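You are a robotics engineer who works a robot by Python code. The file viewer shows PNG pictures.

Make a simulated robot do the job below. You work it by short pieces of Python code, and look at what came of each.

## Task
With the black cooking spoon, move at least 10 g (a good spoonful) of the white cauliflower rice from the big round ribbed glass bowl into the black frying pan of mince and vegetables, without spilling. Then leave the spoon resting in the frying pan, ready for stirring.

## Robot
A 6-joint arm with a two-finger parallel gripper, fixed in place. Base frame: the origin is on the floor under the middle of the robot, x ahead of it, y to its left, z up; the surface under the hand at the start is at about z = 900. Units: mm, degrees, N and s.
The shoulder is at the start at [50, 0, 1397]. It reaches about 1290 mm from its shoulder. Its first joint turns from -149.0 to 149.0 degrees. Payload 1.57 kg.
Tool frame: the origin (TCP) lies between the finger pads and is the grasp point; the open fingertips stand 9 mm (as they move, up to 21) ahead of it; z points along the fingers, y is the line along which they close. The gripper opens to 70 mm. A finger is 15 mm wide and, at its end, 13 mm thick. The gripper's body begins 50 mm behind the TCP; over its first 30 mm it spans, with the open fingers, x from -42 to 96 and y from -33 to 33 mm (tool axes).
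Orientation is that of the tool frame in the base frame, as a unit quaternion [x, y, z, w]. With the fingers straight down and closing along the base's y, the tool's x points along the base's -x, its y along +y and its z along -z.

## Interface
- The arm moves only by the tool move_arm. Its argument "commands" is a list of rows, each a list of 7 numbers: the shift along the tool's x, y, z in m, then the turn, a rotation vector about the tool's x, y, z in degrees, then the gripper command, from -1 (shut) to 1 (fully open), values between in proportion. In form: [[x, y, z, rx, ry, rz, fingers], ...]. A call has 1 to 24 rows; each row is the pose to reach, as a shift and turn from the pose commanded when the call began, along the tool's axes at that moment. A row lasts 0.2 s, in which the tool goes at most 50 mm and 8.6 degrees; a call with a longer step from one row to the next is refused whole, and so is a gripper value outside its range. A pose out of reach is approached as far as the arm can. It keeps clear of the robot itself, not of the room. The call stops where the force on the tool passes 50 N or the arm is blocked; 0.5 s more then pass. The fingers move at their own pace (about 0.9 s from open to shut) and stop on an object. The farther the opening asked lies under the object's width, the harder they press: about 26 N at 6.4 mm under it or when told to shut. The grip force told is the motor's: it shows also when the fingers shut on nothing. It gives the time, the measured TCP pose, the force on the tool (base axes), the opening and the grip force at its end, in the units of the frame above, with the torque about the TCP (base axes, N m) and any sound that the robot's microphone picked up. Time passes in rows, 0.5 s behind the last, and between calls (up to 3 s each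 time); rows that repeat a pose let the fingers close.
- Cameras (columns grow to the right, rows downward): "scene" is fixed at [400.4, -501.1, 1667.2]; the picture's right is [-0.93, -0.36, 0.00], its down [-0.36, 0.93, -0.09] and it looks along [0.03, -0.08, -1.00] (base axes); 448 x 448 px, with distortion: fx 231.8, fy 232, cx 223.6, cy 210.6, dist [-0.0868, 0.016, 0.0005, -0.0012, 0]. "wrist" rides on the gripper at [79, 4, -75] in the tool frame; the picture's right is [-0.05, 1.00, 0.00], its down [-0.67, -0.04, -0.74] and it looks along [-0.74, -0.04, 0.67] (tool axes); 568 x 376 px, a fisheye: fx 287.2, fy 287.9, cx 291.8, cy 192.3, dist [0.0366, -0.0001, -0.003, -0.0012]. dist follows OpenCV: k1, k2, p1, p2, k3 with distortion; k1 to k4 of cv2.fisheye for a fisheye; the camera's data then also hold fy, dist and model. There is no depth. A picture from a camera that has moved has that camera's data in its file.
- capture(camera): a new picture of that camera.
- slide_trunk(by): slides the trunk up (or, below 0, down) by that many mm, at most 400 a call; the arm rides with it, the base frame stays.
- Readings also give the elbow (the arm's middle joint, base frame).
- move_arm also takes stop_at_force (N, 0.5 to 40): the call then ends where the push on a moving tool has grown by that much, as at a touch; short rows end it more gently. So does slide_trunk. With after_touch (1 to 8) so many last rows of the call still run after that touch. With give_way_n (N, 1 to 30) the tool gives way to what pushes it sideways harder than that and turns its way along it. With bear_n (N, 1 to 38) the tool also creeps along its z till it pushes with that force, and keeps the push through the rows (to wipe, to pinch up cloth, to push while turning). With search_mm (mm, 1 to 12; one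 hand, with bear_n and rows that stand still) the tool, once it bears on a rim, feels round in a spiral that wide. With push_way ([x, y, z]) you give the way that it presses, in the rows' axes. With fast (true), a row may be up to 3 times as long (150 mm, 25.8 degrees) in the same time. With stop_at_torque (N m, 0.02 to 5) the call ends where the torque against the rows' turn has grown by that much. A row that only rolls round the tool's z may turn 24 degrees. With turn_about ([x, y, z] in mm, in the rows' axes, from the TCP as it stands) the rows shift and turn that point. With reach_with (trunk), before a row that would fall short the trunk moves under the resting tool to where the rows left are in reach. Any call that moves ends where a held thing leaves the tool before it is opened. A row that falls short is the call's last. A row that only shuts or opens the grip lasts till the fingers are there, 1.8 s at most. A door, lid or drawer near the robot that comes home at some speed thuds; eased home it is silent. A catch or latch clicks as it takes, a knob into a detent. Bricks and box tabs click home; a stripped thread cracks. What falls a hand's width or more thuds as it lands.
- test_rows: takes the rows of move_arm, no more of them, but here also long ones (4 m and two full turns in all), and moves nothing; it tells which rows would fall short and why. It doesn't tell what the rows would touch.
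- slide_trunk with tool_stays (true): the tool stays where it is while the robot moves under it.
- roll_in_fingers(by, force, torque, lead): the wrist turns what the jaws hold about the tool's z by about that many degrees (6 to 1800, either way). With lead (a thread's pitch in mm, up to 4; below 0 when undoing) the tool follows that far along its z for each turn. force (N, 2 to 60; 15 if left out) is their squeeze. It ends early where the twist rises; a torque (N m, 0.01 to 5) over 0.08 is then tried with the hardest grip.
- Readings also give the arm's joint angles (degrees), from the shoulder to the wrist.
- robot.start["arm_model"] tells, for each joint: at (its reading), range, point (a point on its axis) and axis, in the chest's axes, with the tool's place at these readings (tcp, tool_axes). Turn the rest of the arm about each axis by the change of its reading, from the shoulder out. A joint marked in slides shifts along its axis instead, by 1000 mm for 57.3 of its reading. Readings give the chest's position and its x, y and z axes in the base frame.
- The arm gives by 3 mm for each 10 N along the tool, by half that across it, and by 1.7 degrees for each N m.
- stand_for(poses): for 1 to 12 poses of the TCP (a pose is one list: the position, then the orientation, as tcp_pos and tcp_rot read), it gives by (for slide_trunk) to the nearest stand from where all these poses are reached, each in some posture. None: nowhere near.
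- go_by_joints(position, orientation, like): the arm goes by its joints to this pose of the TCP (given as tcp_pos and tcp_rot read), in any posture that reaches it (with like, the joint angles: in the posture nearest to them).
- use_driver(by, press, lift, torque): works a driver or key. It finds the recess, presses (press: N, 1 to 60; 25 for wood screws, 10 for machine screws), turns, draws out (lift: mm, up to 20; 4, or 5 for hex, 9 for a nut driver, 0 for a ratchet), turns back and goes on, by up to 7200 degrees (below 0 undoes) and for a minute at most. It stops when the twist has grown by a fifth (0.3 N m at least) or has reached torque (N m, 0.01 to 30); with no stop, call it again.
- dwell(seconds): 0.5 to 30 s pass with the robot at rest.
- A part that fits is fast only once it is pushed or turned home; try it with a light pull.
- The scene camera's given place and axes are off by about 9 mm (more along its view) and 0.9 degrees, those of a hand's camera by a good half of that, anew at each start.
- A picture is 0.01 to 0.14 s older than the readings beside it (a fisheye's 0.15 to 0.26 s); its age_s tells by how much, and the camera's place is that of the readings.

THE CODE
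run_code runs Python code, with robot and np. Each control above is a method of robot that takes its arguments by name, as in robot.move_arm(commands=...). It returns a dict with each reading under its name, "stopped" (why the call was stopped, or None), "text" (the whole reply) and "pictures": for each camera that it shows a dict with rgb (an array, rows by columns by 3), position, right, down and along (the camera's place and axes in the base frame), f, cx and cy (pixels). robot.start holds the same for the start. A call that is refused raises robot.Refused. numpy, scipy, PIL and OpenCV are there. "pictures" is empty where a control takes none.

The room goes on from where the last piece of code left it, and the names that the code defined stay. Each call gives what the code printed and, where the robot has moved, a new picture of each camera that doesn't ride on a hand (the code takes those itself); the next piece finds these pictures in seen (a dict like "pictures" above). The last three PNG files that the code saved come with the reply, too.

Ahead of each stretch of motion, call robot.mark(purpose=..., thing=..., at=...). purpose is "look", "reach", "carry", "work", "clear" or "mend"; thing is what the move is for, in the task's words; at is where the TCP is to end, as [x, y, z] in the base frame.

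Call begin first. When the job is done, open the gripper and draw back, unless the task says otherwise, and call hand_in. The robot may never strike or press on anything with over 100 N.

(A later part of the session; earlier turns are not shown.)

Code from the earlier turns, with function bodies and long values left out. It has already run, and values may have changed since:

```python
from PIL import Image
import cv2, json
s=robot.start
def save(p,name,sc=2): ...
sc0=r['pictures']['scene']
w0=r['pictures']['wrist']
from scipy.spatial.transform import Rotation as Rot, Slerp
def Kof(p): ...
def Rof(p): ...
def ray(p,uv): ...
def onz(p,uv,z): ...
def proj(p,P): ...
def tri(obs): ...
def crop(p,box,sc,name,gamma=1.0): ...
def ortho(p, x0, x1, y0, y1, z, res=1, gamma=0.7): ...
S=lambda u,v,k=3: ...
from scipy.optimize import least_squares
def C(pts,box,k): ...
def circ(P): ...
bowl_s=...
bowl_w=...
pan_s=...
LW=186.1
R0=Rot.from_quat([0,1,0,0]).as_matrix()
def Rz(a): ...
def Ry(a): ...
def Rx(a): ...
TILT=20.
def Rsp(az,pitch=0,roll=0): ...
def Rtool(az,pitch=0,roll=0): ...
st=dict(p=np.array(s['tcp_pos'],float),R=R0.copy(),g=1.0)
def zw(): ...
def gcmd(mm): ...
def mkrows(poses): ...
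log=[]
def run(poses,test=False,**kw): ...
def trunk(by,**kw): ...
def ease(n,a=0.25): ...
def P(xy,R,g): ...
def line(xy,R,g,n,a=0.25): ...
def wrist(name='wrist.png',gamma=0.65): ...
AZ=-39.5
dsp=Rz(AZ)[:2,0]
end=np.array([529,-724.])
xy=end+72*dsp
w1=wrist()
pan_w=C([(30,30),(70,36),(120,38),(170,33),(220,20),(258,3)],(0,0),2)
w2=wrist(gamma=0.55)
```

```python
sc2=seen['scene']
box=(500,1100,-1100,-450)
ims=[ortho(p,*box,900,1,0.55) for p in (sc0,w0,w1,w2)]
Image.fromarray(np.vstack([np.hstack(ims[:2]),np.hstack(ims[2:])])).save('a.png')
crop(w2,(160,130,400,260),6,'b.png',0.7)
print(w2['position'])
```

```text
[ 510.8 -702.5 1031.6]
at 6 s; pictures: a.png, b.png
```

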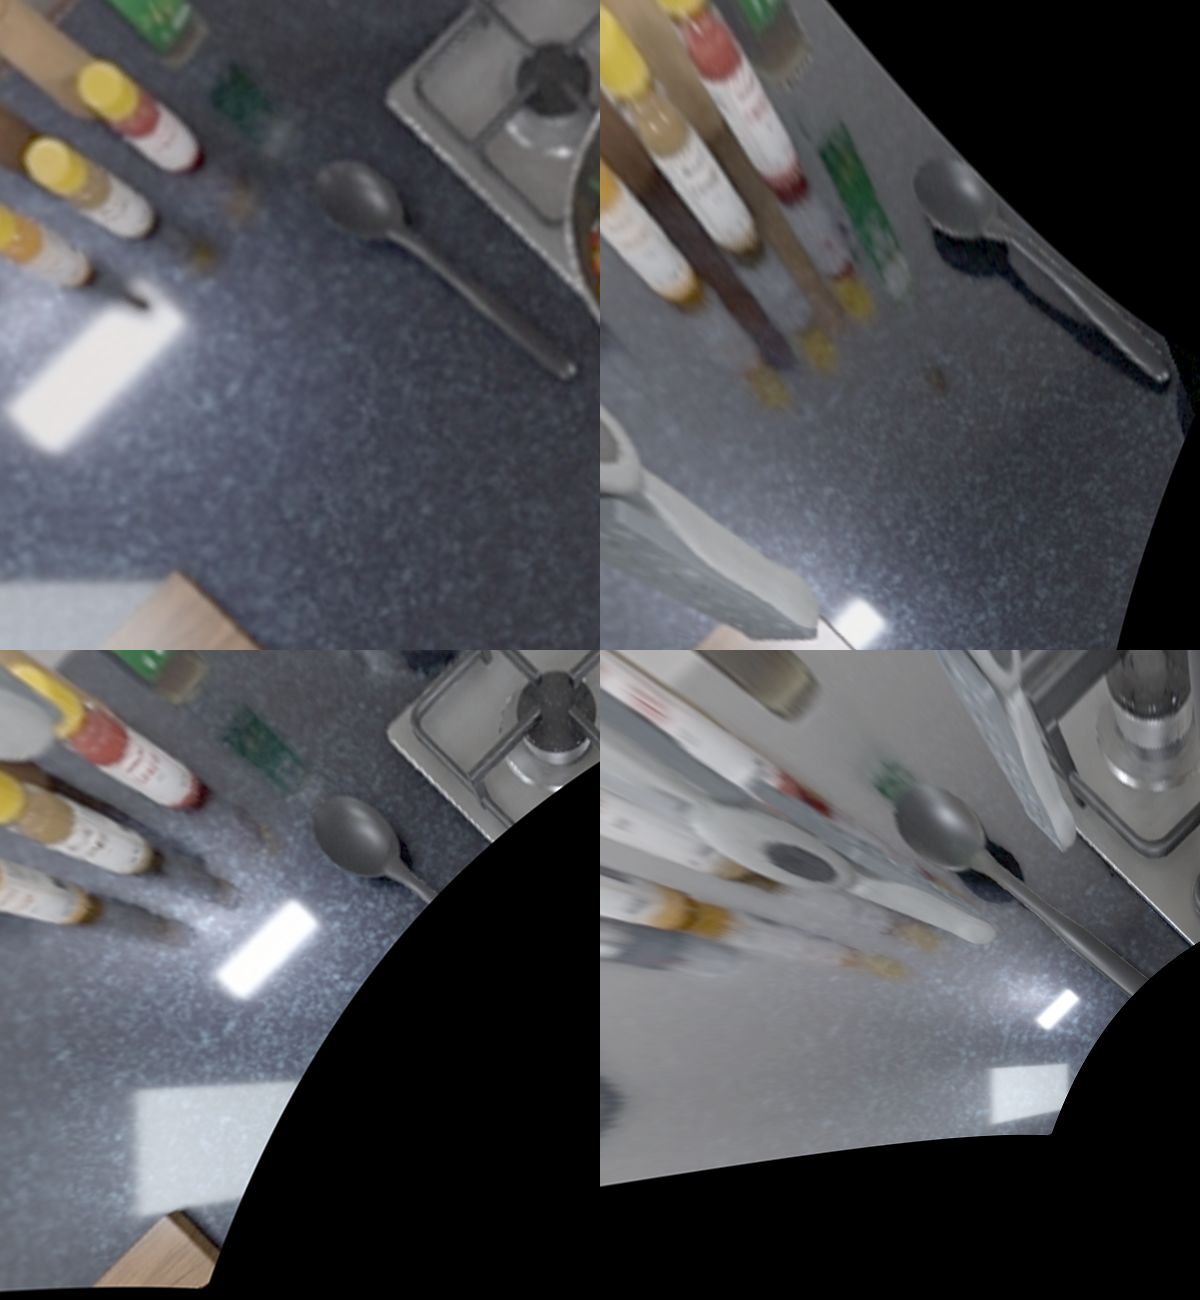

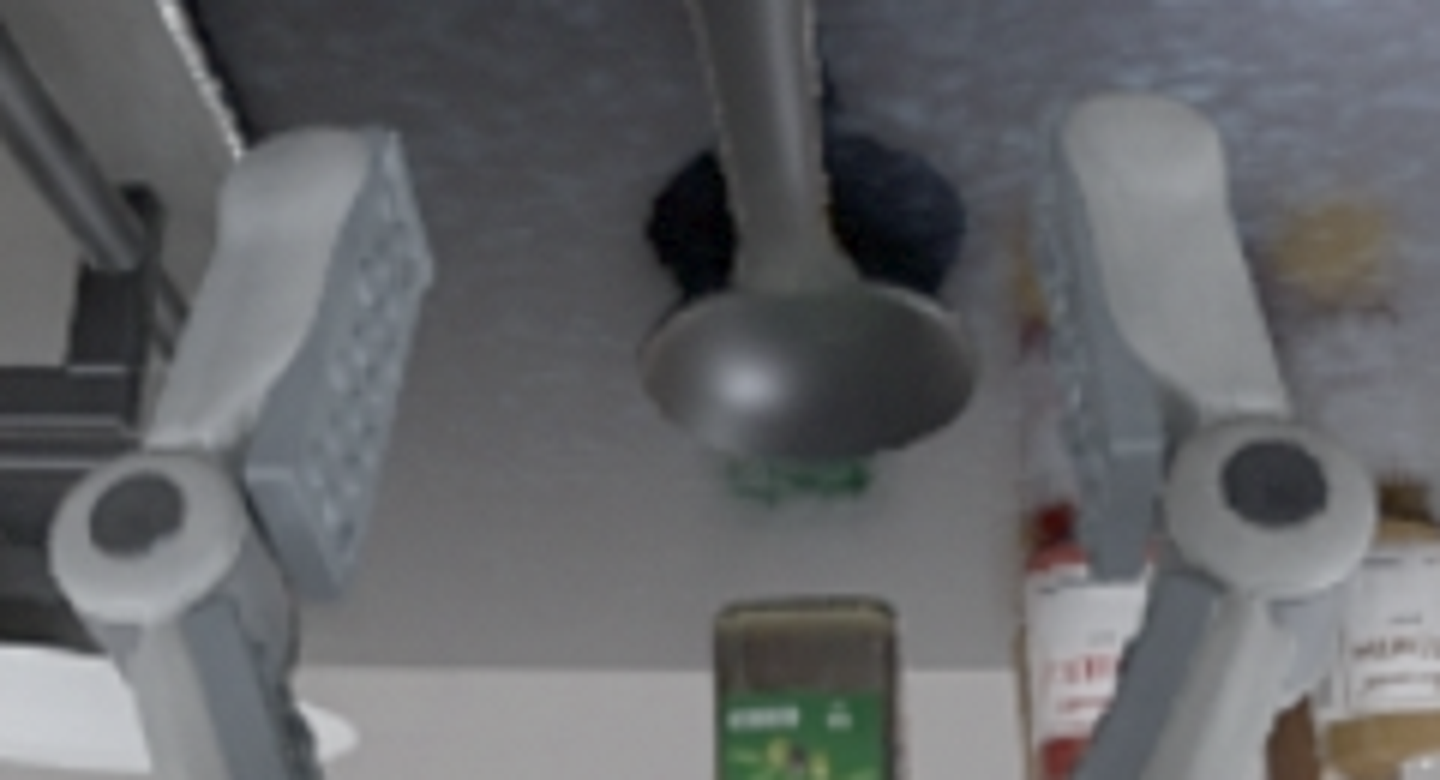

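```python
def patch(p,c,h,z=900,res=1.):
    xs=np.arange(-h,h+1)*res; X,Y=np.meshgrid(xs+c[0],xs+c[1]); uv=proj(p,np.c_[X.ravel(),Y.ravel(),np.full(X.size,z)]).astype(np.float32)
    H,W=p['rgb'].shape[:2]
    ok=((uv[:,0]>1)&(uv[:,0]<W-2)&(uv[:,1]>1)&(uv[:,1]<H-2)).mean()
    g=np.log(p['rgb'].astype(np.float32).mean(2)+10)
    a=cv2.remap(g,uv[:,0].reshape(X.shape),uv[:,1].reshape(X.shape),cv2.INTER_CUBIC,borderMode=cv2.BORDER_REPLICATE)
    a=cv2.GaussianBlur(a,(0,0),1.5)-cv2.GaussianBlur(a,(0,0),5)
    a=a/np.sqrt(cv2.GaussianBlur(a*a,(0,0),7)+1e-5)
    return a,ok
def matches(pa,pb,h,sr,step,thr,z=900):
    out=[]
    for x in range(480,1150,step):
        for y in range(-1100,-300,step):
            a,oa=patch(pa,(x,y),h,z)
            if oa<1: continue
            b,ob=patch(pb,(x,y),h+sr,z)
            if ob<0.8: continue
            m=cv2.matchTemplate(b,a,cv2.TM_CCOEFF_NORMED); j,i=np.unravel_index(m.argmax(),m.shape)
            if m[j,i]<thr or min(i,j)==0 or max(i,j)==2*sr: continue
            m2=m.copy(); m2[max(0,j-5):j+6,max(0,i-5):i+6]=-1
            if m2.max()>0.72*m[j,i]: continue
            di=0.5*(m[j,i-1]-m[j,i+1])/(m[j,i-1]-2*m[j,i]+m[j,i+1]); dj=0.5*(m[j-1,i]-m[j+1,i])/(m[j-1,i]-2*m[j,i]+m[j+1,i])
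            out.append((x,y,i+di-sr,j+dj-sr,m[j,i]))
    return np.array(out)
cams=dict(s=sc0,w0=w0,w1=w1,w2=w2)
M={}
for a,b,h,stp in (('w0','s',35,50),('w1','s',35,45),('w1','w0',30,45),('w2','w0',22,25),('w2','s',28,30),('w2','w1',22,25)):
    M[a,b]=matches(cams[a],cams[b],h,25,stp,0.4); print(a,b,len(M[a,b])); print(M[a,b][::max(1,len(M[a,b])//8)])
```

```text
w0 s 72
[[ 580.  -700.    -5.4   -8.     0.7]
 [ 680.  -800.    -6.7  -14.4    0.5]
 [ 680.  -350.    -4.9   -4.4    0.8]
 [ 730.  -400.    -4.    -5.     0.8]
 [ 780.  -450.    -3.    -5.9    0.9]
 [ 830.  -550.    -1.2   -7.6    0.8]
 [ 880.  -500.    -0.3   -7.9    0.5]
 [1030.  -800.     6.9  -15.1    0.5]]
w1 s 69
[[  525.  -1055.      5.2    22.9     0.6]
 [  705.   -965.      1.     12.5     0.7]
 [  795.  -1055.      1.6    12.2     0.7]
 [  840.  -1055.      1.8    12.2     0.6]
 [  885.   -920.      0.6    13.2     0.6]
 [  930.   -920.     -0.3    13.4     0.7]
 [  975.   -650.     -3.1    13.4     0.7]
 [ 1065.   -785.     -0.3    13.4     0.7]
 [ 1110.   -695.     -1.4    13.7     0.6]]
w1 w0 15
[[ 795.  -785.    -0.8   24.5    0.6]
 [ 840.  -740.    -1.8   24.     0.7]
 [ 840.  -695.    -2.6   22.7    0.8]
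 [ 885.  -695.    -3.6   23.3    0.8]
 [ 885.  -650.    -4.1   21.8    0.6]
 [ 885.  -605.    -4.2   20.4    0.9]
 [ 930.  -695.    -4.9   23.9    0.7]
 [ 930.  -650.    -5.4   22.7    0.5]
 [ 930.  -605.    -5.2   20.9    0.6]
 [ 975.  -695.    -6.1   24.4    0.7]
 [ 975.  -650.    -6.6   23.6    0.6]
 [1020.  -650.    -8.1   23.3    0.6]
 [1065.  -515.   -10.4   20.1    0.8]
 [1110.  -560.   -11.2   21.6    0.5]
 [1110.  -515.   -11.7   20.1    0.9]]
w2 w0 94
[[ 655.  -775.     3.    18.8    0.6]
 [ 730.  -775.     2.7   19.3    0.8]
 [ 755.  -675.     0.7   17.8    0.9]
 [ 805.  -750.     1.9   19.8    0.8]
 [ 830.  -650.    -0.4   18.     0.9]
 [ 880.  -700.    -0.1   19.5    0.9]
 [ 930.  -725.    -1.    20.8    0.6]
 [ 980.  -675.    -0.9   20.1    0.6]
 [1030.  -675.    -1.7   20.6    0.7]]
w2 s 77
[[ 570.  -830.    -0.8    8.8    0.7]
 [ 660.  -770.    -1.3    7.7    0.6]
 [ 720.  -740.    -0.8    8.4    0.7]
 [ 750.  -710.    -1.1    8.5    0.7]
 [ 780.  -680.    -1.5    8.8    0.7]
 [ 840.  -740.     1.     8.4    0.7]
 [ 900.  -770.     3.2    7.5    0.4]
 [ 930.  -650.     0.1    8.6    0.8]
 [1050.  -620.     2.6   10.2    0.5]]
w2 w1 76
[[ 680.  -900.     1.3   -6.3    0.5]
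 [ 755.  -800.     2.5   -4.3    0.7]
 [ 830.  -700.     2.6   -3.7    0.9]
 [ 880.  -750.     4.8   -4.7    0.6]
 [ 905.  -700.     3.8   -4.     0.9]
 [ 930.  -650.     3.2   -4.1    0.5]
 [ 980.  -700.     5.5   -4.5    0.5]
 [1030.  -750.     7.8   -4.8    0.5]
 [1055.  -600.     5.5   -3.1    0.6]]
at 6 s; pictures: none, as the robot has not moved
```

```python
def corr(p,e):
    q=dict(p); R=Rof(p); u,_,vt=np.linalg.svd(R); R=u@vt
    q['position']=np.array(p['position'])+R@e[:3]; R=R@Rot.from_rotvec(e[3:],degrees=True).as_matrix()
    q['right'],q['down'],q['along']=R.T; return q
obs=[]
for (a,b),m in M.items():
    k=(m[:,0]*0.7+m[:,1]*0.7>-170)&(m[:,0]*0.7-m[:,1]*0.7<1240)&~((m[:,1]>-570)&(m[:,0]>850))&~((m[:,1]>-470)&(m[:,0]>740))
    m=m[k]
    obs.append((a,proj(cams[a],np.c_[m[:,:2],np.full(len(m),900)]),b,proj(cams[b],np.c_[m[:,:2]+m[:,2:4],np.full(len(m),900)])))
# wrist camera in tool frame
Rt=R0; wt=dict(w0); wt['position']=Rt.T@(w0['position']-np.array(s['tcp_pos'])); wt['right'],wt['down'],wt['along']=(Rt.T@Rof(w0)).T
fp=[(C([(136,513),(1274,483)],(160,130),6),None),(C([(303,466),(813,454)],(0,0),2),None),(C([(290,468),(1113,445)],(160,130),6),47.5),(C([(392,132),(1055,112)],(160,130),6),47.5)]
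def res(x,ret=False):
    cc={k:corr(v,x[:6] if k=='s' else x[6:12]) for k,v in cams.items()}; out=[]
    for a,ua,b,ub in obs: out.append((onz(cc[a],ua,x[12])-onz(cc[b],ub,x[12]))[:,:2].ravel()/1.5)
    w=corr(wt,x[6:12])
    for i,(uv,op) in enumerate(fp):
        X=x[13+3*i:16+3*i]; out.append((proj(w,[X*[1,-1,1],X])-uv).ravel()/0.7)
        if op: out.append([(X[1]-op/2)/0.7])
    out+= [x[:3]/8,x[3:6]/0.7,x[6:9]/4,x[9:12]/0.4,[(x[12]-900)/5]]
    return out if ret else np.concatenate(out)
x0=np.r_[np.zeros(12),900,[9,30,-18],[9,40,-25],[8,24,-14],[8,24,17]]
sol=least_squares(res,x0,loss='soft_l1'); X=sol.x
with np.printoptions(precision=2):
    print(X[:6],X[6:12],X[12],X[13:].reshape(-1,3)); print([round(float(np.std(o)),2) for o in res(X,True)])
    print(np.sqrt(np.diag(np.linalg.inv(sol.jac.T@sol.jac)))[:13])
ES,EW=X[:6].copy(),X[6:12].copy()
cs=lambda p:corr(p,ES); cw=lambda p:corr(p,EW)
```

```text
[11.16 -9.21 -5.47 -1.49 -0.18 -0.85] [  3.36  -6.32 -22.49   0.28   0.85  -0.29] 899.6991426302114 [[ 27.75  31.37 -28.88]
 [ 26.21  42.09 -35.08]
 [ 26.3   23.29 -24.64]
 [ 20.9   24.17  11.19]]
[0.72, 1.41, 1.53, 2.19, 0.84, 2.0, 0.08, 0.18, 0.18, 0.0, 0.41, 0.0, 1.11, 0.77, 2.67, 1.16, 0.0]
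[2.79 4.11 3.83 0.29 0.18 0.19 0.45 3.17 1.25 0.07 0.15 0.06 3.32]
at 6 s; pictures: none, as the robot has not moved
```

```python
def corr2(p,e,fs=0):
    q=corr(p,e); q['f']=p['f']*(1+fs/100); q['fy']=p['fy']*(1+fs/100); return q
def res(x,ret=False):
    cc={'s':corr2(sc0,x[:6],x[25])}
    for i,k in enumerate(('w0','w1','w2')): cc[k]=corr2(cams[k],x[6:12]+x[27+6*i:33+6*i],x[26])
    out=[]
    for a,ua,b,ub in obs: out.append((onz(cc[a],ua,x[12])-onz(cc[b],ub,x[12]))[:,:2].ravel()/1.5)
    w=corr2(wt,x[6:12],x[26])
    for i,(uv,op) in enumerate(fp):
        X=x[13+3*i:16+3*i]; out.append((proj(w,[X*[1,-1,1],X])-uv).ravel()/0.7)
        if op: out.append([(X[1]-op/2)/0.7,(X[0]-7.5)/1.5])
    out+= [x[:3]/8,x[3:6]/0.7,x[6:9]/4,x[9:12]/0.4,[(x[12]-900)/5],x[25:27]/0.3,x[27:45]/np.tile([1.5,1.5,1.5,.3,.3,.3],3)]
    return (out,cc) if ret else np.concatenate(out)
sol=least_squares(res,np.r_[x0,np.zeros(20)],loss='soft_l1'); X=sol.x
with np.printoptions(precision=2):
    print(X[:6],X[6:12],X[12],X[13:25].reshape(-1,3),X[25:27],X[27:].reshape(-1,6)); o,cc=res(X,True); print([round(float(np.median(np.abs(v))),2) for v in o])
    print(np.sqrt(np.diag(np.linalg.inv(sol.jac.T@sol.jac)))[:13])
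ES,EW,FS=X[:6].copy(),X[6:12].copy(),X[25:27].copy()
cs=lambda p:corr2(p,ES,FS[0]); cw=lambda p:corr2(p,EW,FS[1])
```

```text
[-5.78 -2.02 -8.79 -0.29  0.42  0.08] [ 5.9  -1.83 -8.13 -0.25 -0.   -0.18] 900.0202009969997 [[ 11.49  32.31 -21.79]
 [ 10.78  42.88 -28.72]
 [  9.56  24.05 -17.14]
 [  7.11  23.98  15.73]] [-0.04  0.02] [[-2.84  0.79 -0.75 -0.09 -0.33  0.02]
 [ 1.6  -0.77 -0.49  0.19  0.29 -0.03]
 [-0.19 -0.9   0.04 -0.2  -0.02 -0.05]]
[0.09, 0.16, 0.13, 0.12, 0.13, 0.21, 0.03, 0.18, 0.17, 0.9, 0.65, 0.29, 0.72, 0.42, 1.47, 0.46, 0.0, 0.1, 0.5]
[3.71 4.33 5.97 0.29 0.25 0.24 0.54 2.89 3.2  0.23 0.25 0.13 3.75]
at 6 s; pictures: none, as the robot has not moved
```

```python
tp=np.array(log[-1]['tcp_pos']); 
def rel(Q): return (np.array(Q).reshape(-1,3)-[tp[0],tp[1],900])@Rz(AZ)
W2=cw(w2)
g=w2['rgb'].astype(float).mean(2)
crop(w2,(220,0,340,215),6,'a.png',0.5)
for z in (908,915):
  for l,r_ in (((482,2),(590,2)),((497,80),(593,80)),((522,180),(597,180)),((550,270),(592,270)),((563,330),(596,330))):
    Q=rel(onz(W2,C([l,r_],(0,0),2),z)); print(z,Q.mean(0),'width',np.abs(Q[0,1]-Q[1,1]).round(1))
# spoon features by several views
A1=lambda u,v:C([(u,v)],(240,0),10)[0]; A2=lambda u,v:C([(u,v)],(160,130),6)[0]; A0=lambda u,v:C([(u,v)],(0,0),6)[0]
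for n,o in (('tip',[(cc['w1'],A1(520,752)),(cc['w2'],A2(812,460)),(cc['w0'],A0(103,893))]),
            ('neckL',[(cc['w1'],A1(412,308)),(cc['w2'],A2(733,288))]),
            ('neckR',[(cc['w1'],A1(568,298)),(cc['w2'],A2(866,281)),(cc['w0'],A0(76,728))]),
            ('sideL',[(cc['w1'],A1(298,530)),(cc['w2'],A2(640,368))]),
            ('sideR',[(cc['w1'],A1(719,515)),(cc['w2'],A2(978,360))]),
            ('end',[(cc['s'],C([(632,922)],(150,65),10)[0]),(cc['w0'],A0(70,127))])):
    Q,e=tri(o); print(n,rel(Q),e)
print('tool-frame shift of view 2',rel(cc['w2']['position'])-rel(W2['position']))
for z in (1000,1010,1020,1030):
    c=circ(onz(cc['s'],pan_s,z)); Q=onz(cc['w1'],pan_w,z); Q2=onz(cc['w2'],C([(3,330),(50,385),(100,430),(122,465),(100,488),(50,491),(3,487)],(0,0),2),z)
    print(z,c,np.hypot(*(Q[:,:2]-c[:2]).T)-c[2],np.hypot(*(Q2[:,:2]-c[:2]).T)-c[2],circ(onz(cc['s'],bowl_s,z)),circ(onz(cc['w0'],bowl_w,z)))
```

```text
908 [-34.4  -1.3   8. ] width 25.0
908 [-10.   -1.6   8. ] width 25.2
908 [30.8 -1.2  8. ] width 23.8
908 [84.2 -1.3  8. ] width 16.6
908 [137.   -0.9   8. ] width 15.8
915 [-38.5  -0.6  15. ] width 23.6
915 [-15.5  -0.9  15. ] width 23.7
915 [23.  -0.5 15. ] width 22.5
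915 [73.4 -0.5 15. ] width 15.7
915 [123.2  -0.2  15. ] width 14.9
tip [[257.6   1.6   4. ]] [array([0.8, 1.3]), array([ 1.8, -3.9]), array([-1.9,  0.2])]
neckL [[149.5 -10.1  15.6]] [array([0.3, 0. ]), array([-0.4,  0. ])]
neckR [[149.5  12.   14.9]] [array([0.2, 0. ]), array([-0.2, -0.2]), array([-0.1,  0.1])]
sideL [[194.8 -31.5  11.1]] [array([0.1, 0. ]), array([-0.2, -0. ])]
sideR [[195.1  33.4  11.5]] [array([-0.2,  0. ]), array([ 0.3, -0. ])]
end [[-76.9   0.3   7.8]] [array([0.1, 0.1]), array([0. , 0.2])]
tool-frame shift of view 2 [[-0.3 -0.2 -0.9]]
1000 [ 364.1 -835.6  151.8    1.2] [10.8  6.1  2.8  1.6  1.6  1.8] [-24.2 -21.1  -7.2  16.   61.1 106.3 145.9] [1001.2 -253.   138.5    2. ] [1019.4 -262.2  146.5    0.9]
1010 [ 364.7 -830.6  149.5    1.2] [6.9 3.2 1.2 0.9 1.8 2.4] [-5.6 -7.6 -4.6  0.1 10.6 23.4 37.7] [ 992.4 -256.7  136.4    2. ] [1002.7 -262.2  141.5    0.9]
1020 [ 365.3 -825.7  147.3    1.2] [ 3.1  0.5 -0.3  0.4  2.   3.1] [ 16.4  13.6  12.    8.1  -1.6 -13.7 -24.2] [ 983.6 -260.3  134.4    2. ] [ 986.  -262.2  136.4    0.9]
1030 [ 365.9 -820.7  145.     1.2] [-0.5 -2.  -1.7 -0.   2.2  3.8] [40.7 40.  39.3 37.7 34.  29.4 25.2] [ 974.8 -264.   132.3    1.9] [ 969.3 -262.2  131.4    0.8]
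at 6 s; pictures: a.png
```

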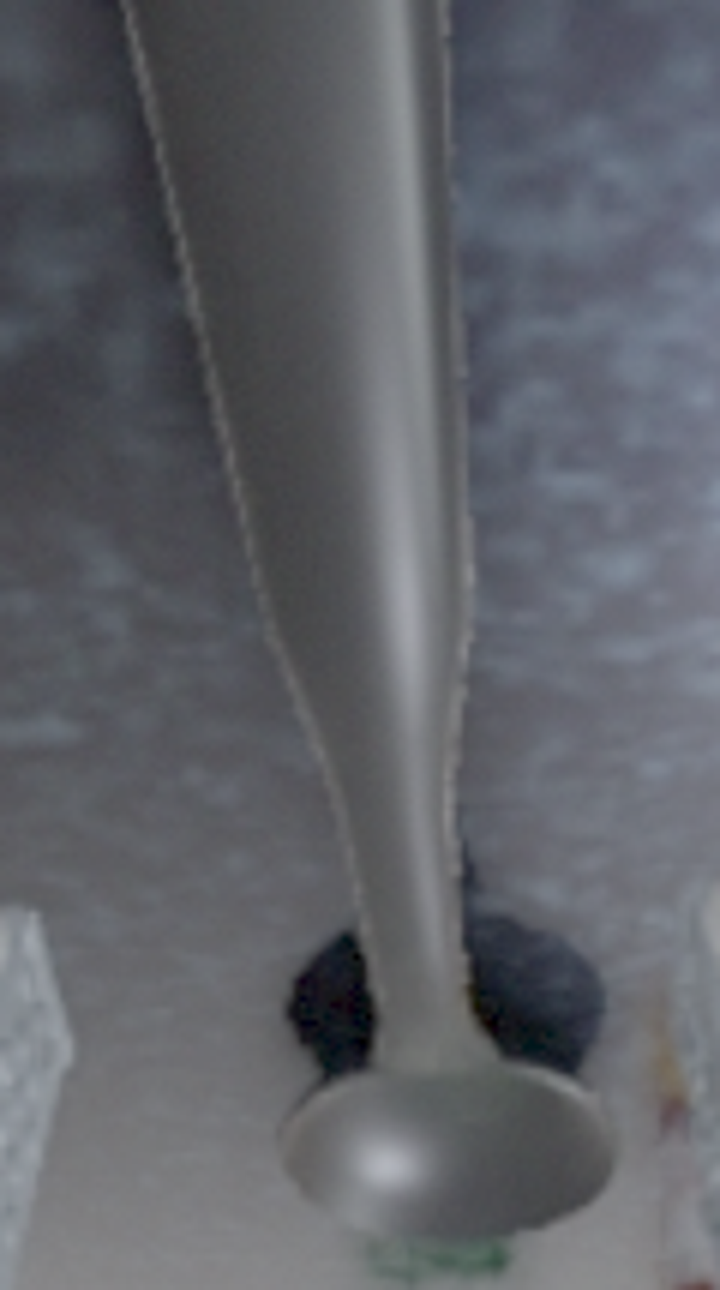

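```python
print('tip',rel(tri([(cc['w1'],A1(520,752)),(cc['w2'],A2(812,460))])[0]))
tp_ref=tp.copy()
xy=st['p'][:2]+(Rz(AZ)@[8,-1,0])[:2]
robot.mark(purpose='reach',thing='black cooking spoon',at=[float(xy[0]),float(xy[1]),922.])
r=run(line(xy,Rtool(AZ),gcmd(36),2))
r=trunk(920.0-r['tcp_pos'][2],stop_at_force=3)
w3=wrist(gamma=0.55)
```

```text
tip [[244.2   0.1  14. ]]
2 rows; max step 4.0 mm 0.0 deg; every row is in reach
t: 7.2
tcp_pos: [590.6, -775.8, 987.2]
tcp_rot: [0.332, 0.927, -0.06, 0.164]
contact_force: [-0.3, 0.1, -0.4]
wrist_torque: [0.0, 0.01, -0.02]
opening: 35.5
grip_force: 0.0
joint angles: [56.3, 0.0, 12.0, 11.2, 5.9, -70.9, -17.8]
elbow: [483.8, -651.8, 1162.8]
joints allow a turn about the tool's z of: [190.0, -150.0]
trunk travel left (down, up): [-657.0, 313.0]
chest position: [-0.9, 0.2, 1161.2]
chest axes: [[1.0, 0.0002, -0.0001], [-0.0002, 1.0, 0.0001], [0.0001, -0.0001, 1.0]]
commanded [ 590.1 -775.7  987.5]
t: 12.0
tcp_pos: [589.2, -775.9, 920.8]
tcp_rot: [0.333, 0.927, -0.059, 0.165]
contact_force: [1.3, -0.4, 3.3]
wrist_torque: [0.0, -0.04, 0.0]
opening: 36.1
grip_force: 0.3
joint angles: [56.3, 0.0, 11.9, 11.2, 6.0, -70.8, -17.8]
elbow: [486.2, -652.0, 1097.6]
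trunk travel left (down, up): [-591.0, 379.0]
chest position: [0.5, 0.5, 1095.5]
chest axes: [[1.0, 0.0001, 0.0001], [-0.0001, 1.0, -0.0001], [-0.0001, 0.0001, 1.0]]
stopped: the force on the tool changed by as much as was asked; the commanded pose is now the measured one
STOPPED the force on the tool changed by as much as was asked; the commanded pose is now the measured one
commanded [ 590.1 -775.7  920.9]
at 12 s; pictures: scene, wrist.png
```

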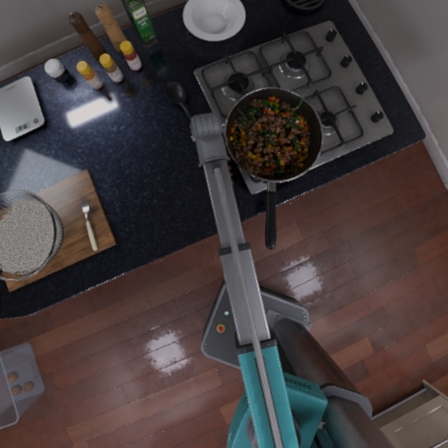

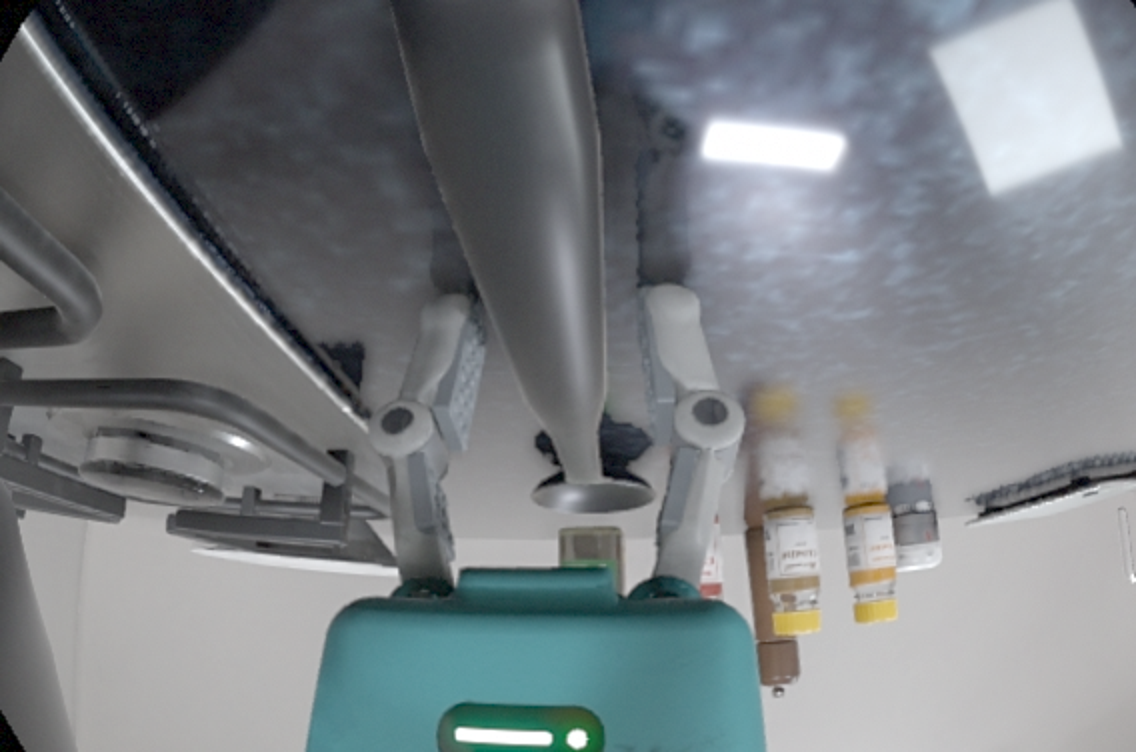

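```python
st.update(p=np.array(r['tcp_pos'],float),R=Rot.from_quat(r['tcp_rot']).as_matrix())
r=run([(st['p'].copy(),st['R'].copy(),-1)])
rg=r
w4=wrist(gamma=0.55)
```

```text
1 rows; max step 0.0 mm 0.0 deg; every row is in reach
t: 12.8
tcp_pos: [588.7, -774.8, 921.7]
tcp_rot: [0.333, 0.926, -0.059, 0.165]
contact_force: [-0.2, 0.2, 14.0]
mean force: [-0.06, -0.19, 8.58]
wrist_torque: [0.06, 0.01, -0.01]
opening: 22.5
grip_force: 25.8
joint angles: [56.3, 0.0, 11.9, 11.2, 6.1, -70.8, -17.9]
elbow: [484.8, -652.7, 1094.9]
joints allow a turn about the tool's z of: [190.0, -150.0]
trunk travel left (down, up): [-591.0, 379.0]
chest position: [-0.9, 0.9, 1096.7]
chest axes: [[1.0, 0.0001, 0.0007], [-0.0001, 1.0, -0.001], [-0.0007, 0.001, 1.0]]
commanded [ 589.2 -775.9  920.8]
at 13 s; pictures: scene, wrist.png
```

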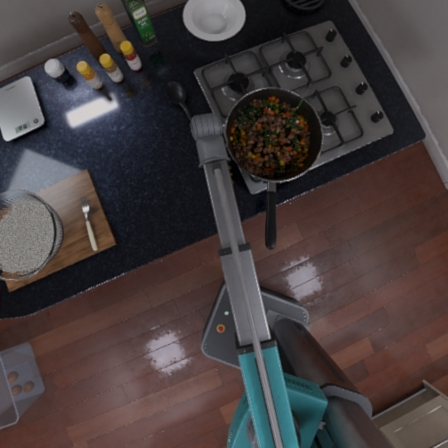

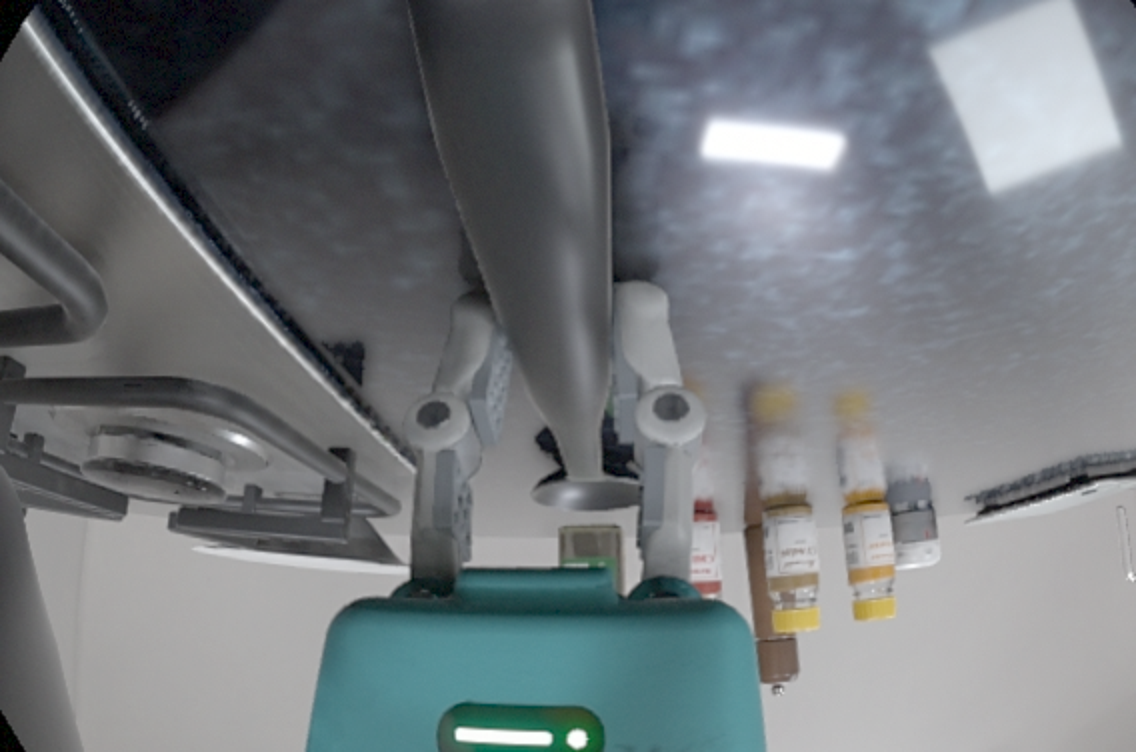

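```python
BC=np.array([980.,-262.]); BR=134.; BZ=1024.
def plane(p,z,h=140,res=1.,c=BC,s1=1.0,s2=4):
    xs=np.arange(-h,h+1)*res; X,Y=np.meshgrid(xs+c[0],xs+c[1]); uv=proj(p,np.c_[X.ravel(),Y.ravel(),np.full(X.size,z)]).astype(np.float32)
    g=p['rgb'].astype(np.float32).mean(2)
    a=cv2.remap(g,uv[:,0].reshape(X.shape),uv[:,1].reshape(X.shape),cv2.INTER_CUBIC,borderMode=cv2.BORDER_CONSTANT)
    a=cv2.GaussianBlur(a,(0,0),s1)-cv2.GaussianBlur(a,(0,0),s2)
    return a/np.sqrt(cv2.GaussianBlur(a*a,(0,0),5)+1e-2)
def sweep(pairs,zs,win=12,**kw):
    V=[]
    for z in zs: V.append(np.mean([cv2.GaussianBlur(plane(a,z,**kw)*plane(b,z,**kw),(0,0),win) for a,b in pairs],0))
    V=np.array(V); return zs[V.argmax(0)],V.max(0)
zs=np.arange(930,1030,1.5)
Hm,Q=sweep([(cc['s'],cc['w0']),(cs(sc2),cc['w0'])],zs)
print('rows y -100..100, cols x -100..100'); print(Hm[40:241:20,40:241:20].astype(int)); print((Q[40:241:20,40:241:20]*100).astype(int))
Image.fromarray(np.hstack([ortho(p,820,1140,-420,-100,980,0.5,1) for p in (cc['s'],cc['w0'])])).save('a.png')
print(robot.capture(camera='wrist').keys())
```

```text
rows y -100..100, cols x -100..100
[[ 966 1008  945 1002  975  972  969  973 1017 1026 1011]
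 [1018  946  930  993  976  975  972  970 1015  943  939]
 [ 951  937  930  978  976  973  973  979  978  976  973]
 [ 942  933 1018  976 1002 1024  993  979  930  972  972]
 [ 937  931  981  981  930  975  978  997  999  976  975]
 [ 937  981  981  979  981  978  988  930  988  976  975]
 [ 939 1002  978  973  982  984  988  985  978  975  973]
 [ 981  949  975  973  981  982  990  999  940  976  972]
 [ 952  954  976  975  978  999  993  999  999  975  952]
 [1015 1014  976  991  991  999  996 1000  970  972  951]
 [1017  982  990  991  999 1003  978  973  967  930  946]]
[[22 34 41 19 13 32 34 26 26 26 18]
 [51 41 40 18 24 31 27 32 24 24 19]
 [42 35 29 19 23 14 17 18 19 31 33]
 [34 36 19 18 23 25 18 21 17 25 40]
 [37 27 37 34 15 34 25 18 13 25 37]
 [34 23 42 40 27 33 30 15 11 19 22]
 [34 20 19 23 27 30 33 23 19 17 17]
 [18 16 19 29 34 36 19 13 13 17 10]
 [28 13 16 27 30 31 27 17  9 12 13]
 [37 19 19 28 35 46 26 11  4  8 15]
 [14 16 24 33 32 27 23 18  7 14  5]]
dict_keys(['stopped', 'text', 'taken', 'pictures'])
at 13 s; pictures: a.png
```

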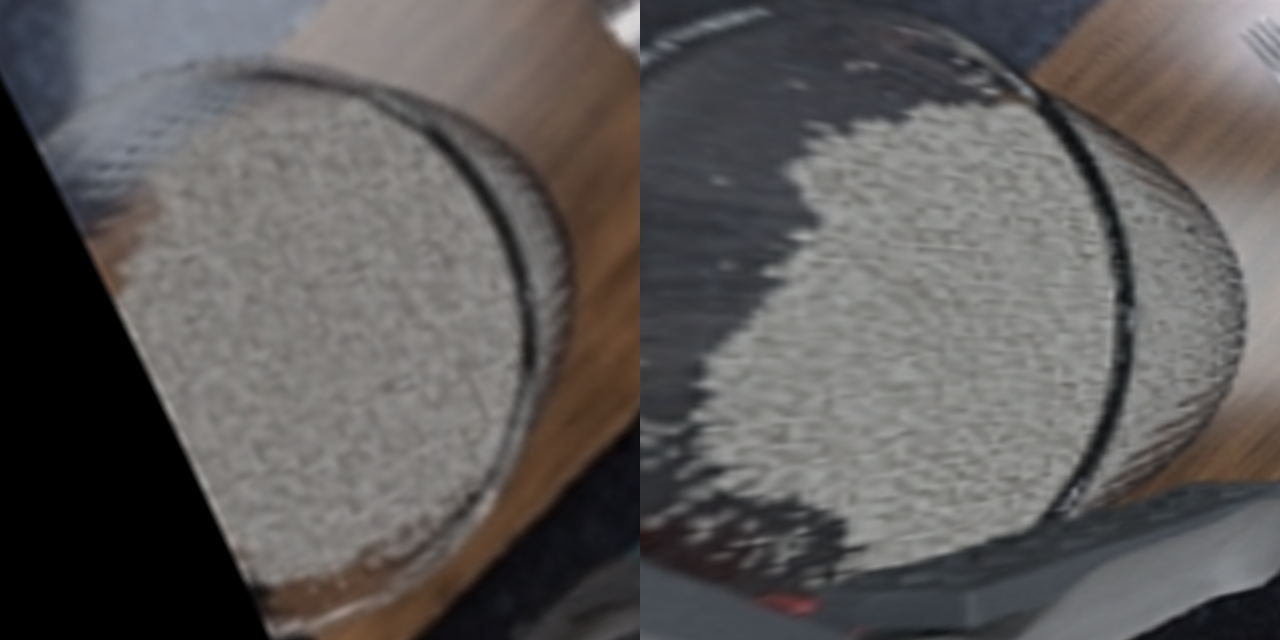

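```python
robot.mark(purpose='carry',thing='black cooking spoon',at=[828.,-443.,1100.])
r=trunk(195)
w5=wrist(gamma=0.55)
print(zw())
```

```text
t: 15.3
tcp_pos: [589.6, -776.0, 1115.8]
tcp_rot: [0.333, 0.927, -0.058, 0.164]
contact_force: [-0.5, 0.8, 0.0]
wrist_torque: [0.0, 0.0, 0.0]
opening: 22.5
grip_force: 26.0
joint angles: [56.3, 0.0, 12.0, 11.2, 6.0, -70.9, -17.8]
elbow: [486.1, -651.5, 1292.1]
trunk travel left (down, up): [-786.0, 184.0]
chest position: [0.7, 1.0, 1291.2]
chest axes: [[1.0, 0.0001, 0.0], [-0.0001, 1.0, 0.0], [0.0, 0.0, 1.0]]
commanded [ 589.2 -775.9 1115.8]
1290.4817772378321
at 15 s; pictures: scene, wrist.png
```

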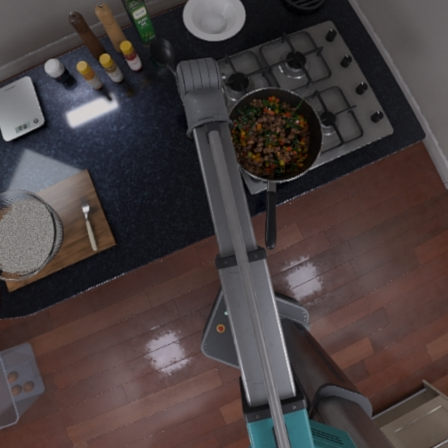

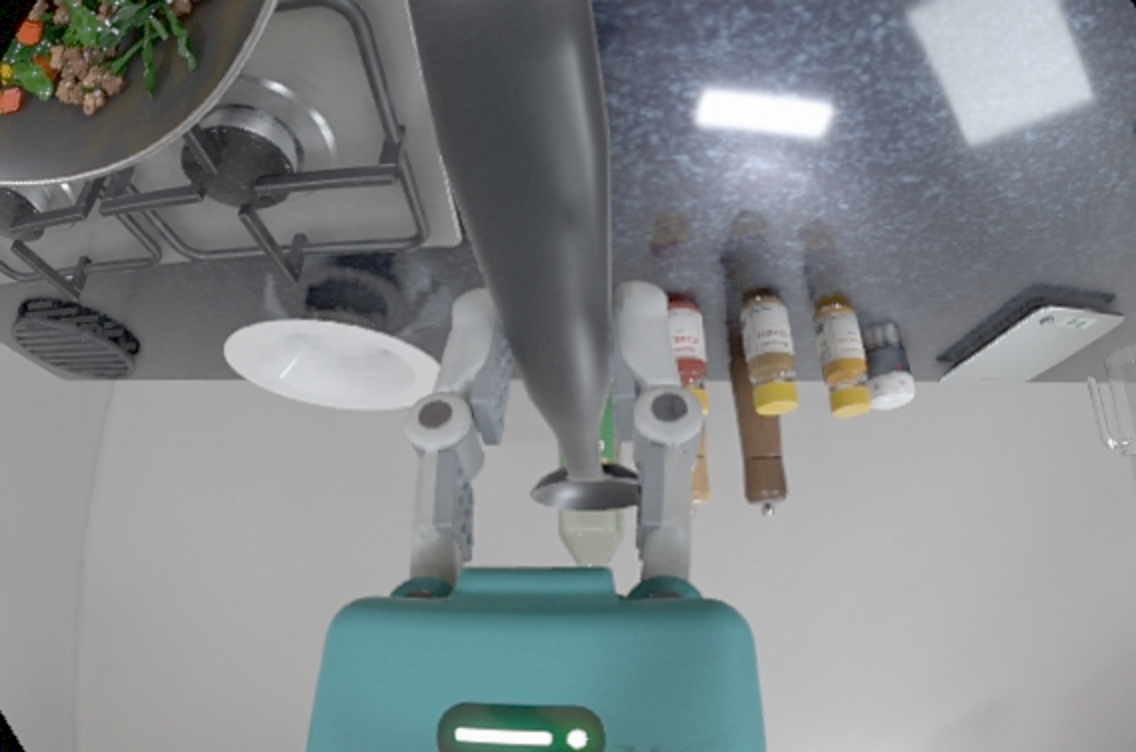

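```python
# bowl outer profile from silhouettes: every silhouette ray bounds r(z) from above
sil_w=C([(222,370),(262,305),(320,230),(400,170),(490,137),(580,127),(680,140),(770,180),(850,245),(900,305)],(210,150),6)
sil_s=C([(450,335),(510,405),(555,480),(574,560),(562,660),(520,745),(470,805)],(0,170),9)
for z in range(910,1030,10):
    print(z,[np.hypot(*(onz(p,u,z)[:,:2]-BC).T).min().round(1) for p,u in((cc['w0'],sil_w),(cc['s'],sil_s))])
print('board',tri([(cc['s'],C([(1052,668)],(0,170),9)[0]),(cc['w0'],S(513,162,2))]))
pan_w5=C([(3,185),(60,181),(120,165),(170,140),(215,100),(250,52),(274,3)],(0,0),2)
for z in (1005,1010,1015,1020,1025):
    c=circ(onz(cc['s'],pan_s,z)); Q=onz(cw(w5),pan_w5,z); print(z,c,np.hypot(*(Q[:,:2]-c[:2]).T)-c[2])
crop(w5,(230,200,360,290),9,'a.png',0.7)
```

```text
910 [np.float64(75.5), np.float64(80.5)]
920 [np.float64(85.2), np.float64(86.7)]
930 [np.float64(92.5), np.float64(92.4)]
940 [np.float64(99.5), np.float64(97.4)]
950 [np.float64(103.7), np.float64(102.7)]
960 [np.float64(108.8), np.float64(108.3)]
970 [np.float64(111.8), np.float64(112.3)]
980 [np.float64(116.0), np.float64(116.6)]
990 [np.float64(119.2), np.float64(121.3)]
1000 [np.float64(123.5), np.float64(126.3)]
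1010 [np.float64(129.1), np.float64(131.6)]
1020 [np.float64(135.8), np.float64(137.1)]
board (array([ 721.8, -328.4,  901.1]), [array([-0.3, -0. ]), array([-0.2, -0.6])])
1005 [ 364.4 -833.1  150.7    1.2] [14.9  9.5  5.5  3.5  1.2 -0.4 -1.7]
1010 [ 364.7 -830.6  149.5    1.2] [10.7  6.6  3.9  2.8  1.3  0.2 -0.7]
1015 [ 365.  -828.1  148.4    1.2] [6.6 3.9 2.4 2.3 1.5 0.9 0.2]
1020 [ 365.3 -825.7  147.3    1.2] [2.7 1.3 1.1 1.8 1.8 1.6 1.2]
1025 [ 365.6 -823.2  146.2    1.2] [-1.  -1.1 -0.1  1.4  2.1  2.4  2.2]
at 15 s; pictures: a.png
```

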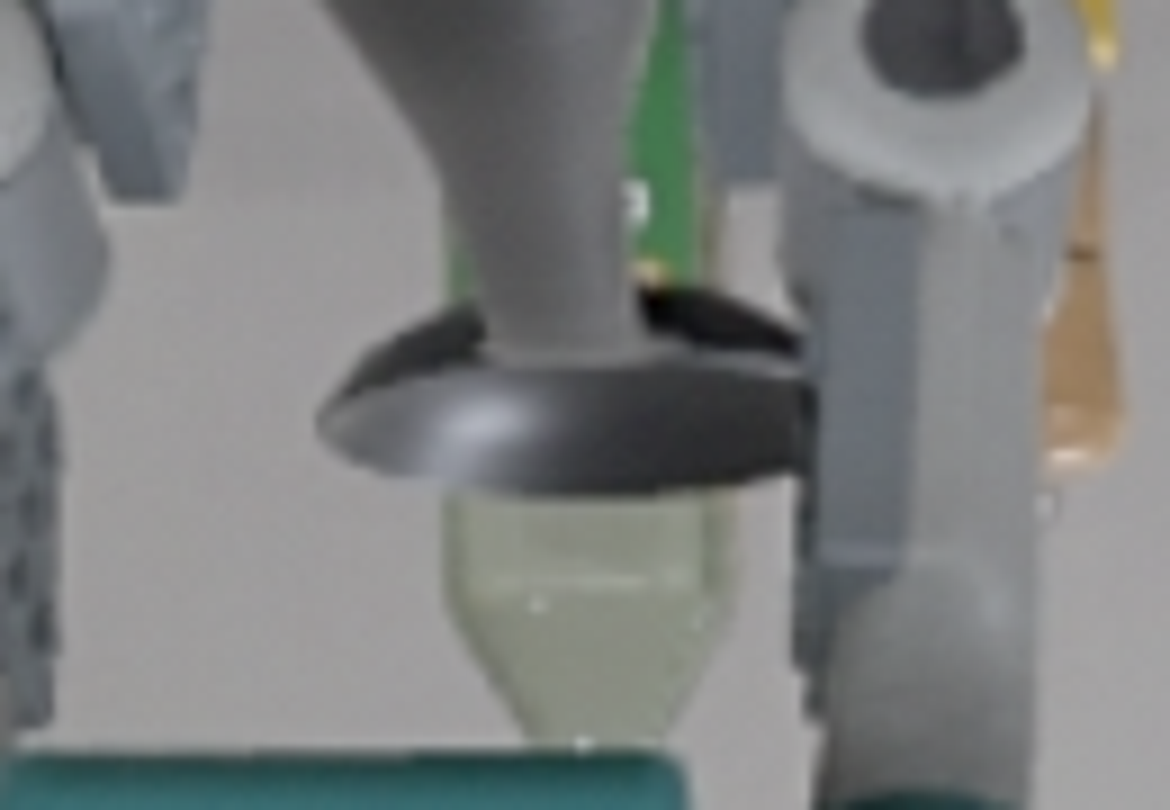

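```python
PC=np.array([365.,-826.]); PR=148.; PZ=1019.
TIP=np.array([238,0,-7.7]); CEN=np.array([190,0,-10.])
th=np.linspace(0,2*np.pi,24,endpoint=False)
sp_bowl=np.vstack([np.c_[190.5+47.5*k*np.cos(th),32.5*k*np.sin(th),np.full(24,-22+12*k*k)] for k in (1,0.8,0.5,0.2)])
sp_handle=np.array([[x,y,-19 if x<45 else -14] for x in range(-83,146,4) for y in (-7,0,7)],float)
Tt=Ry(-TILT)@R0
hand=np.array([[x,y,z] for x in(-7.5,7.5) for y in (-25,-12,12,25) for z in (21,10,0,-20)]+[[x,y,z] for x in (-42,-10,20,50,75,100) for y in (-33,0,33) for z in (-50,-80)])@Tt.T
prof=np.array([(0,916),(55,916),(78,921),(88,930),(99,950),(112,980),(120,1000),(129,1024),(137,1024),(128,1000),(120,980),(107,950)],float)
prof=np.vstack([np.linspace(a,b,20) for a,b in zip(prof[:-1],prof[1:])])
def world(pose,pts): return pose[0]+np.array(pts)@(pose[1]@Tt.T).T
def gap(pose,pts,c=None,pr=None):
    c=BC if c is None else c; pr=prof if pr is None else pr
    Q=world(pose,pts); rz=np.c_[np.hypot(*(Q[:,:2]-c).T),Q[:,2]]
    return np.linalg.norm(rz[:,None]-pr[None],axis=2).min()
def at(pt,xy,az,pitch,roll=0,dz=0,g=-1):
    R=Rtool(az,pitch,roll); p=P(np.array(xy)-(Rsp(az,pitch,roll)@pt)[:2],R,g); p[0][2]+=dz; return p
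def show(poses,c=None,pr=None):
    for q in poses: print('tcp',q[0],'tip',world(q,TIP),'cen',world(q,CEN),'gaps %.0f %.0f %.0f'%tuple(gap(q,k,c,pr) for k in (sp_bowl,sp_handle,hand)))
AS=50.; ds=Rz(AS)[:2,0]
goal=at(TIP,BC-15*ds,AS,20)
poses=[]; n=19
for i,u in enumerate(ease(n,0.3)):
    t=(i+1)/n; v=np.clip((t-0.55)/0.45,0,1); pit=20*(3*v*v-2*v**3)
    poses.append(P(st['p'][:2]+(goal[0][:2]-st['p'][:2])*u,Rtool(AZ+(AS-AZ)*u,pit),-1))
show(poses); run(poses,test=True)
```

```text
tcp [ 589.7 -775.3 1115.6] tip [ 773.8 -926.1 1107.9] cen [ 736.6 -895.7 1105.6] gaps 514 506 488
tcp [ 592.6 -771.1 1115.6] tip [ 779.7 -918.3 1107.9] cen [ 741.9 -888.6 1105.6] gaps 506 501 483
tcp [ 600.  -760.9 1115.6] tip [ 793.8 -899.  1107.9] cen [ 754.7 -871.2 1105.6] gaps 486 488 470
tcp [ 612.1 -744.  1115.6] tip [ 816.2 -866.4 1107.9] cen [ 775.1 -841.7 1105.6] gaps 452 465 449
tcp [ 628.1 -721.7 1115.6] tip [ 843.9 -822.1 1107.9] cen [ 800.4 -801.8 1105.6] gaps 408 428 421
tcp [ 645.9 -696.9 1115.6] tip [ 871.9 -771.5 1107.9] cen [ 826.3 -756.5 1105.6] gaps 358 383 390
tcp [ 663.9 -671.8 1115.6] tip [ 897.1 -719.5 1107.9] cen [ 850.  -709.9 1105.6] gaps 308 337 360
tcp [ 681.9 -646.8 1115.6] tip [ 919.  -666.8 1107.9] cen [ 871.2 -662.7 1105.6] gaps 258 292 330
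tcp [ 699.8 -621.8 1115.6] tip [ 937.7 -613.8 1107.9] cen [ 889.7 -615.4 1105.6] gaps 211 249 300
tcp [ 717.8 -596.7 1115.6] tip [ 953.1 -560.9 1107.9] cen [ 905.7 -568.1 1105.6] gaps 165 207 271
tcp [ 735.8 -571.7 1115.3] tip [ 965.2 -508.6 1106.7] cen [ 919.  -521.3 1104.6] gaps 123 167 243
tcp [ 753.8 -546.6 1113.8] tip [ 974.  -457.2 1098.9] cen [ 929.4 -475.3 1098. ] gaps 85 128 215
tcp [ 771.8 -521.6 1111.3] tip [ 979.2 -407.4 1085.9] cen [ 937.1 -430.6 1087.2] gaps 55 91 188
tcp [ 789.6 -496.7 1108.8] tip [ 980.9 -360.3 1070.2] cen [ 941.9 -388.1 1074.2] gaps 38 60 162
tcp [ 805.5 -474.5 1106.7] tip [ 979.5 -320.7 1053.9] cen [ 943.9 -352.2 1060.7] gaps 33 41 140
tcp [ 817.6 -457.7 1105.3] tip [ 976.5 -293.1 1038.9] cen [ 943.8 -327.  1048.5] gaps 34 33 123
tcp [ 824.9 -447.5 1104.6] tip [ 973.3 -278.4 1026.8] cen [ 942.6 -313.4 1038.8] gaps 35 29 113
tcp [ 827.9 -443.4 1104.4] tip [ 971.1 -273.6 1018.7] cen [ 941.4 -308.8 1032.3] gaps 34 26 110
tcp [ 828.3 -442.8 1104.4] tip [ 970.4 -273.5 1015.7] cen [ 940.9 -308.6 1030. ] gaps 33 25 109
19 rows; max step 30.9 mm 7.4 deg; every row is in reach
at 15 s; pictures: scene
```

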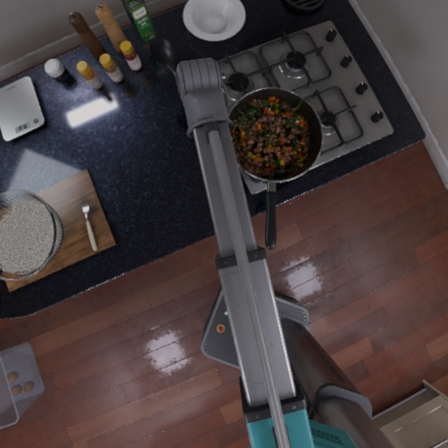

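```python
poses[-1][0][2]-=6
rows,_,_=mkrows(poses)
robot.mark(purpose='carry',thing='black cooking spoon',at=[float(v) for v in poses[-1][0]])
r=robot.move_arm(commands=rows); print(r['text']); log.append(r)
w6=wrist(gamma=0.9)
```

```text
t: 19.3
tcp_pos: [828.3, -442.7, 1104.6]
tcp_rot: [-0.42, 0.907, 0.005, 0.003]
contact_force: [-1.0, 0.4, -0.6]
wrist_torque: [-0.05, 0.0, -0.02]
opening: 22.5
grip_force: 26.2
joint angles: [29.8, 0.0, 12.3, 11.6, 0.7, -90.2, -79.4]
elbow: [737.0, -396.3, 1289.3]
out of reach, approached as far as the arm can: row 19 (row 19: the arm can't take that pose from this posture; short by 7.0 mm and 1.0 degrees)
joints allow a turn about the tool's z of: [250.0, -90.0]
trunk travel left (down, up): [-786.0, 184.0]
chest position: [2.1, 0.4, 1291.4]
chest axes: [[1.0, 0.0, -0.0002], [0.0, 1.0, 0.0001], [0.0002, -0.0001, 1.0]]
at 19 s; pictures: scene, wrist.png
```

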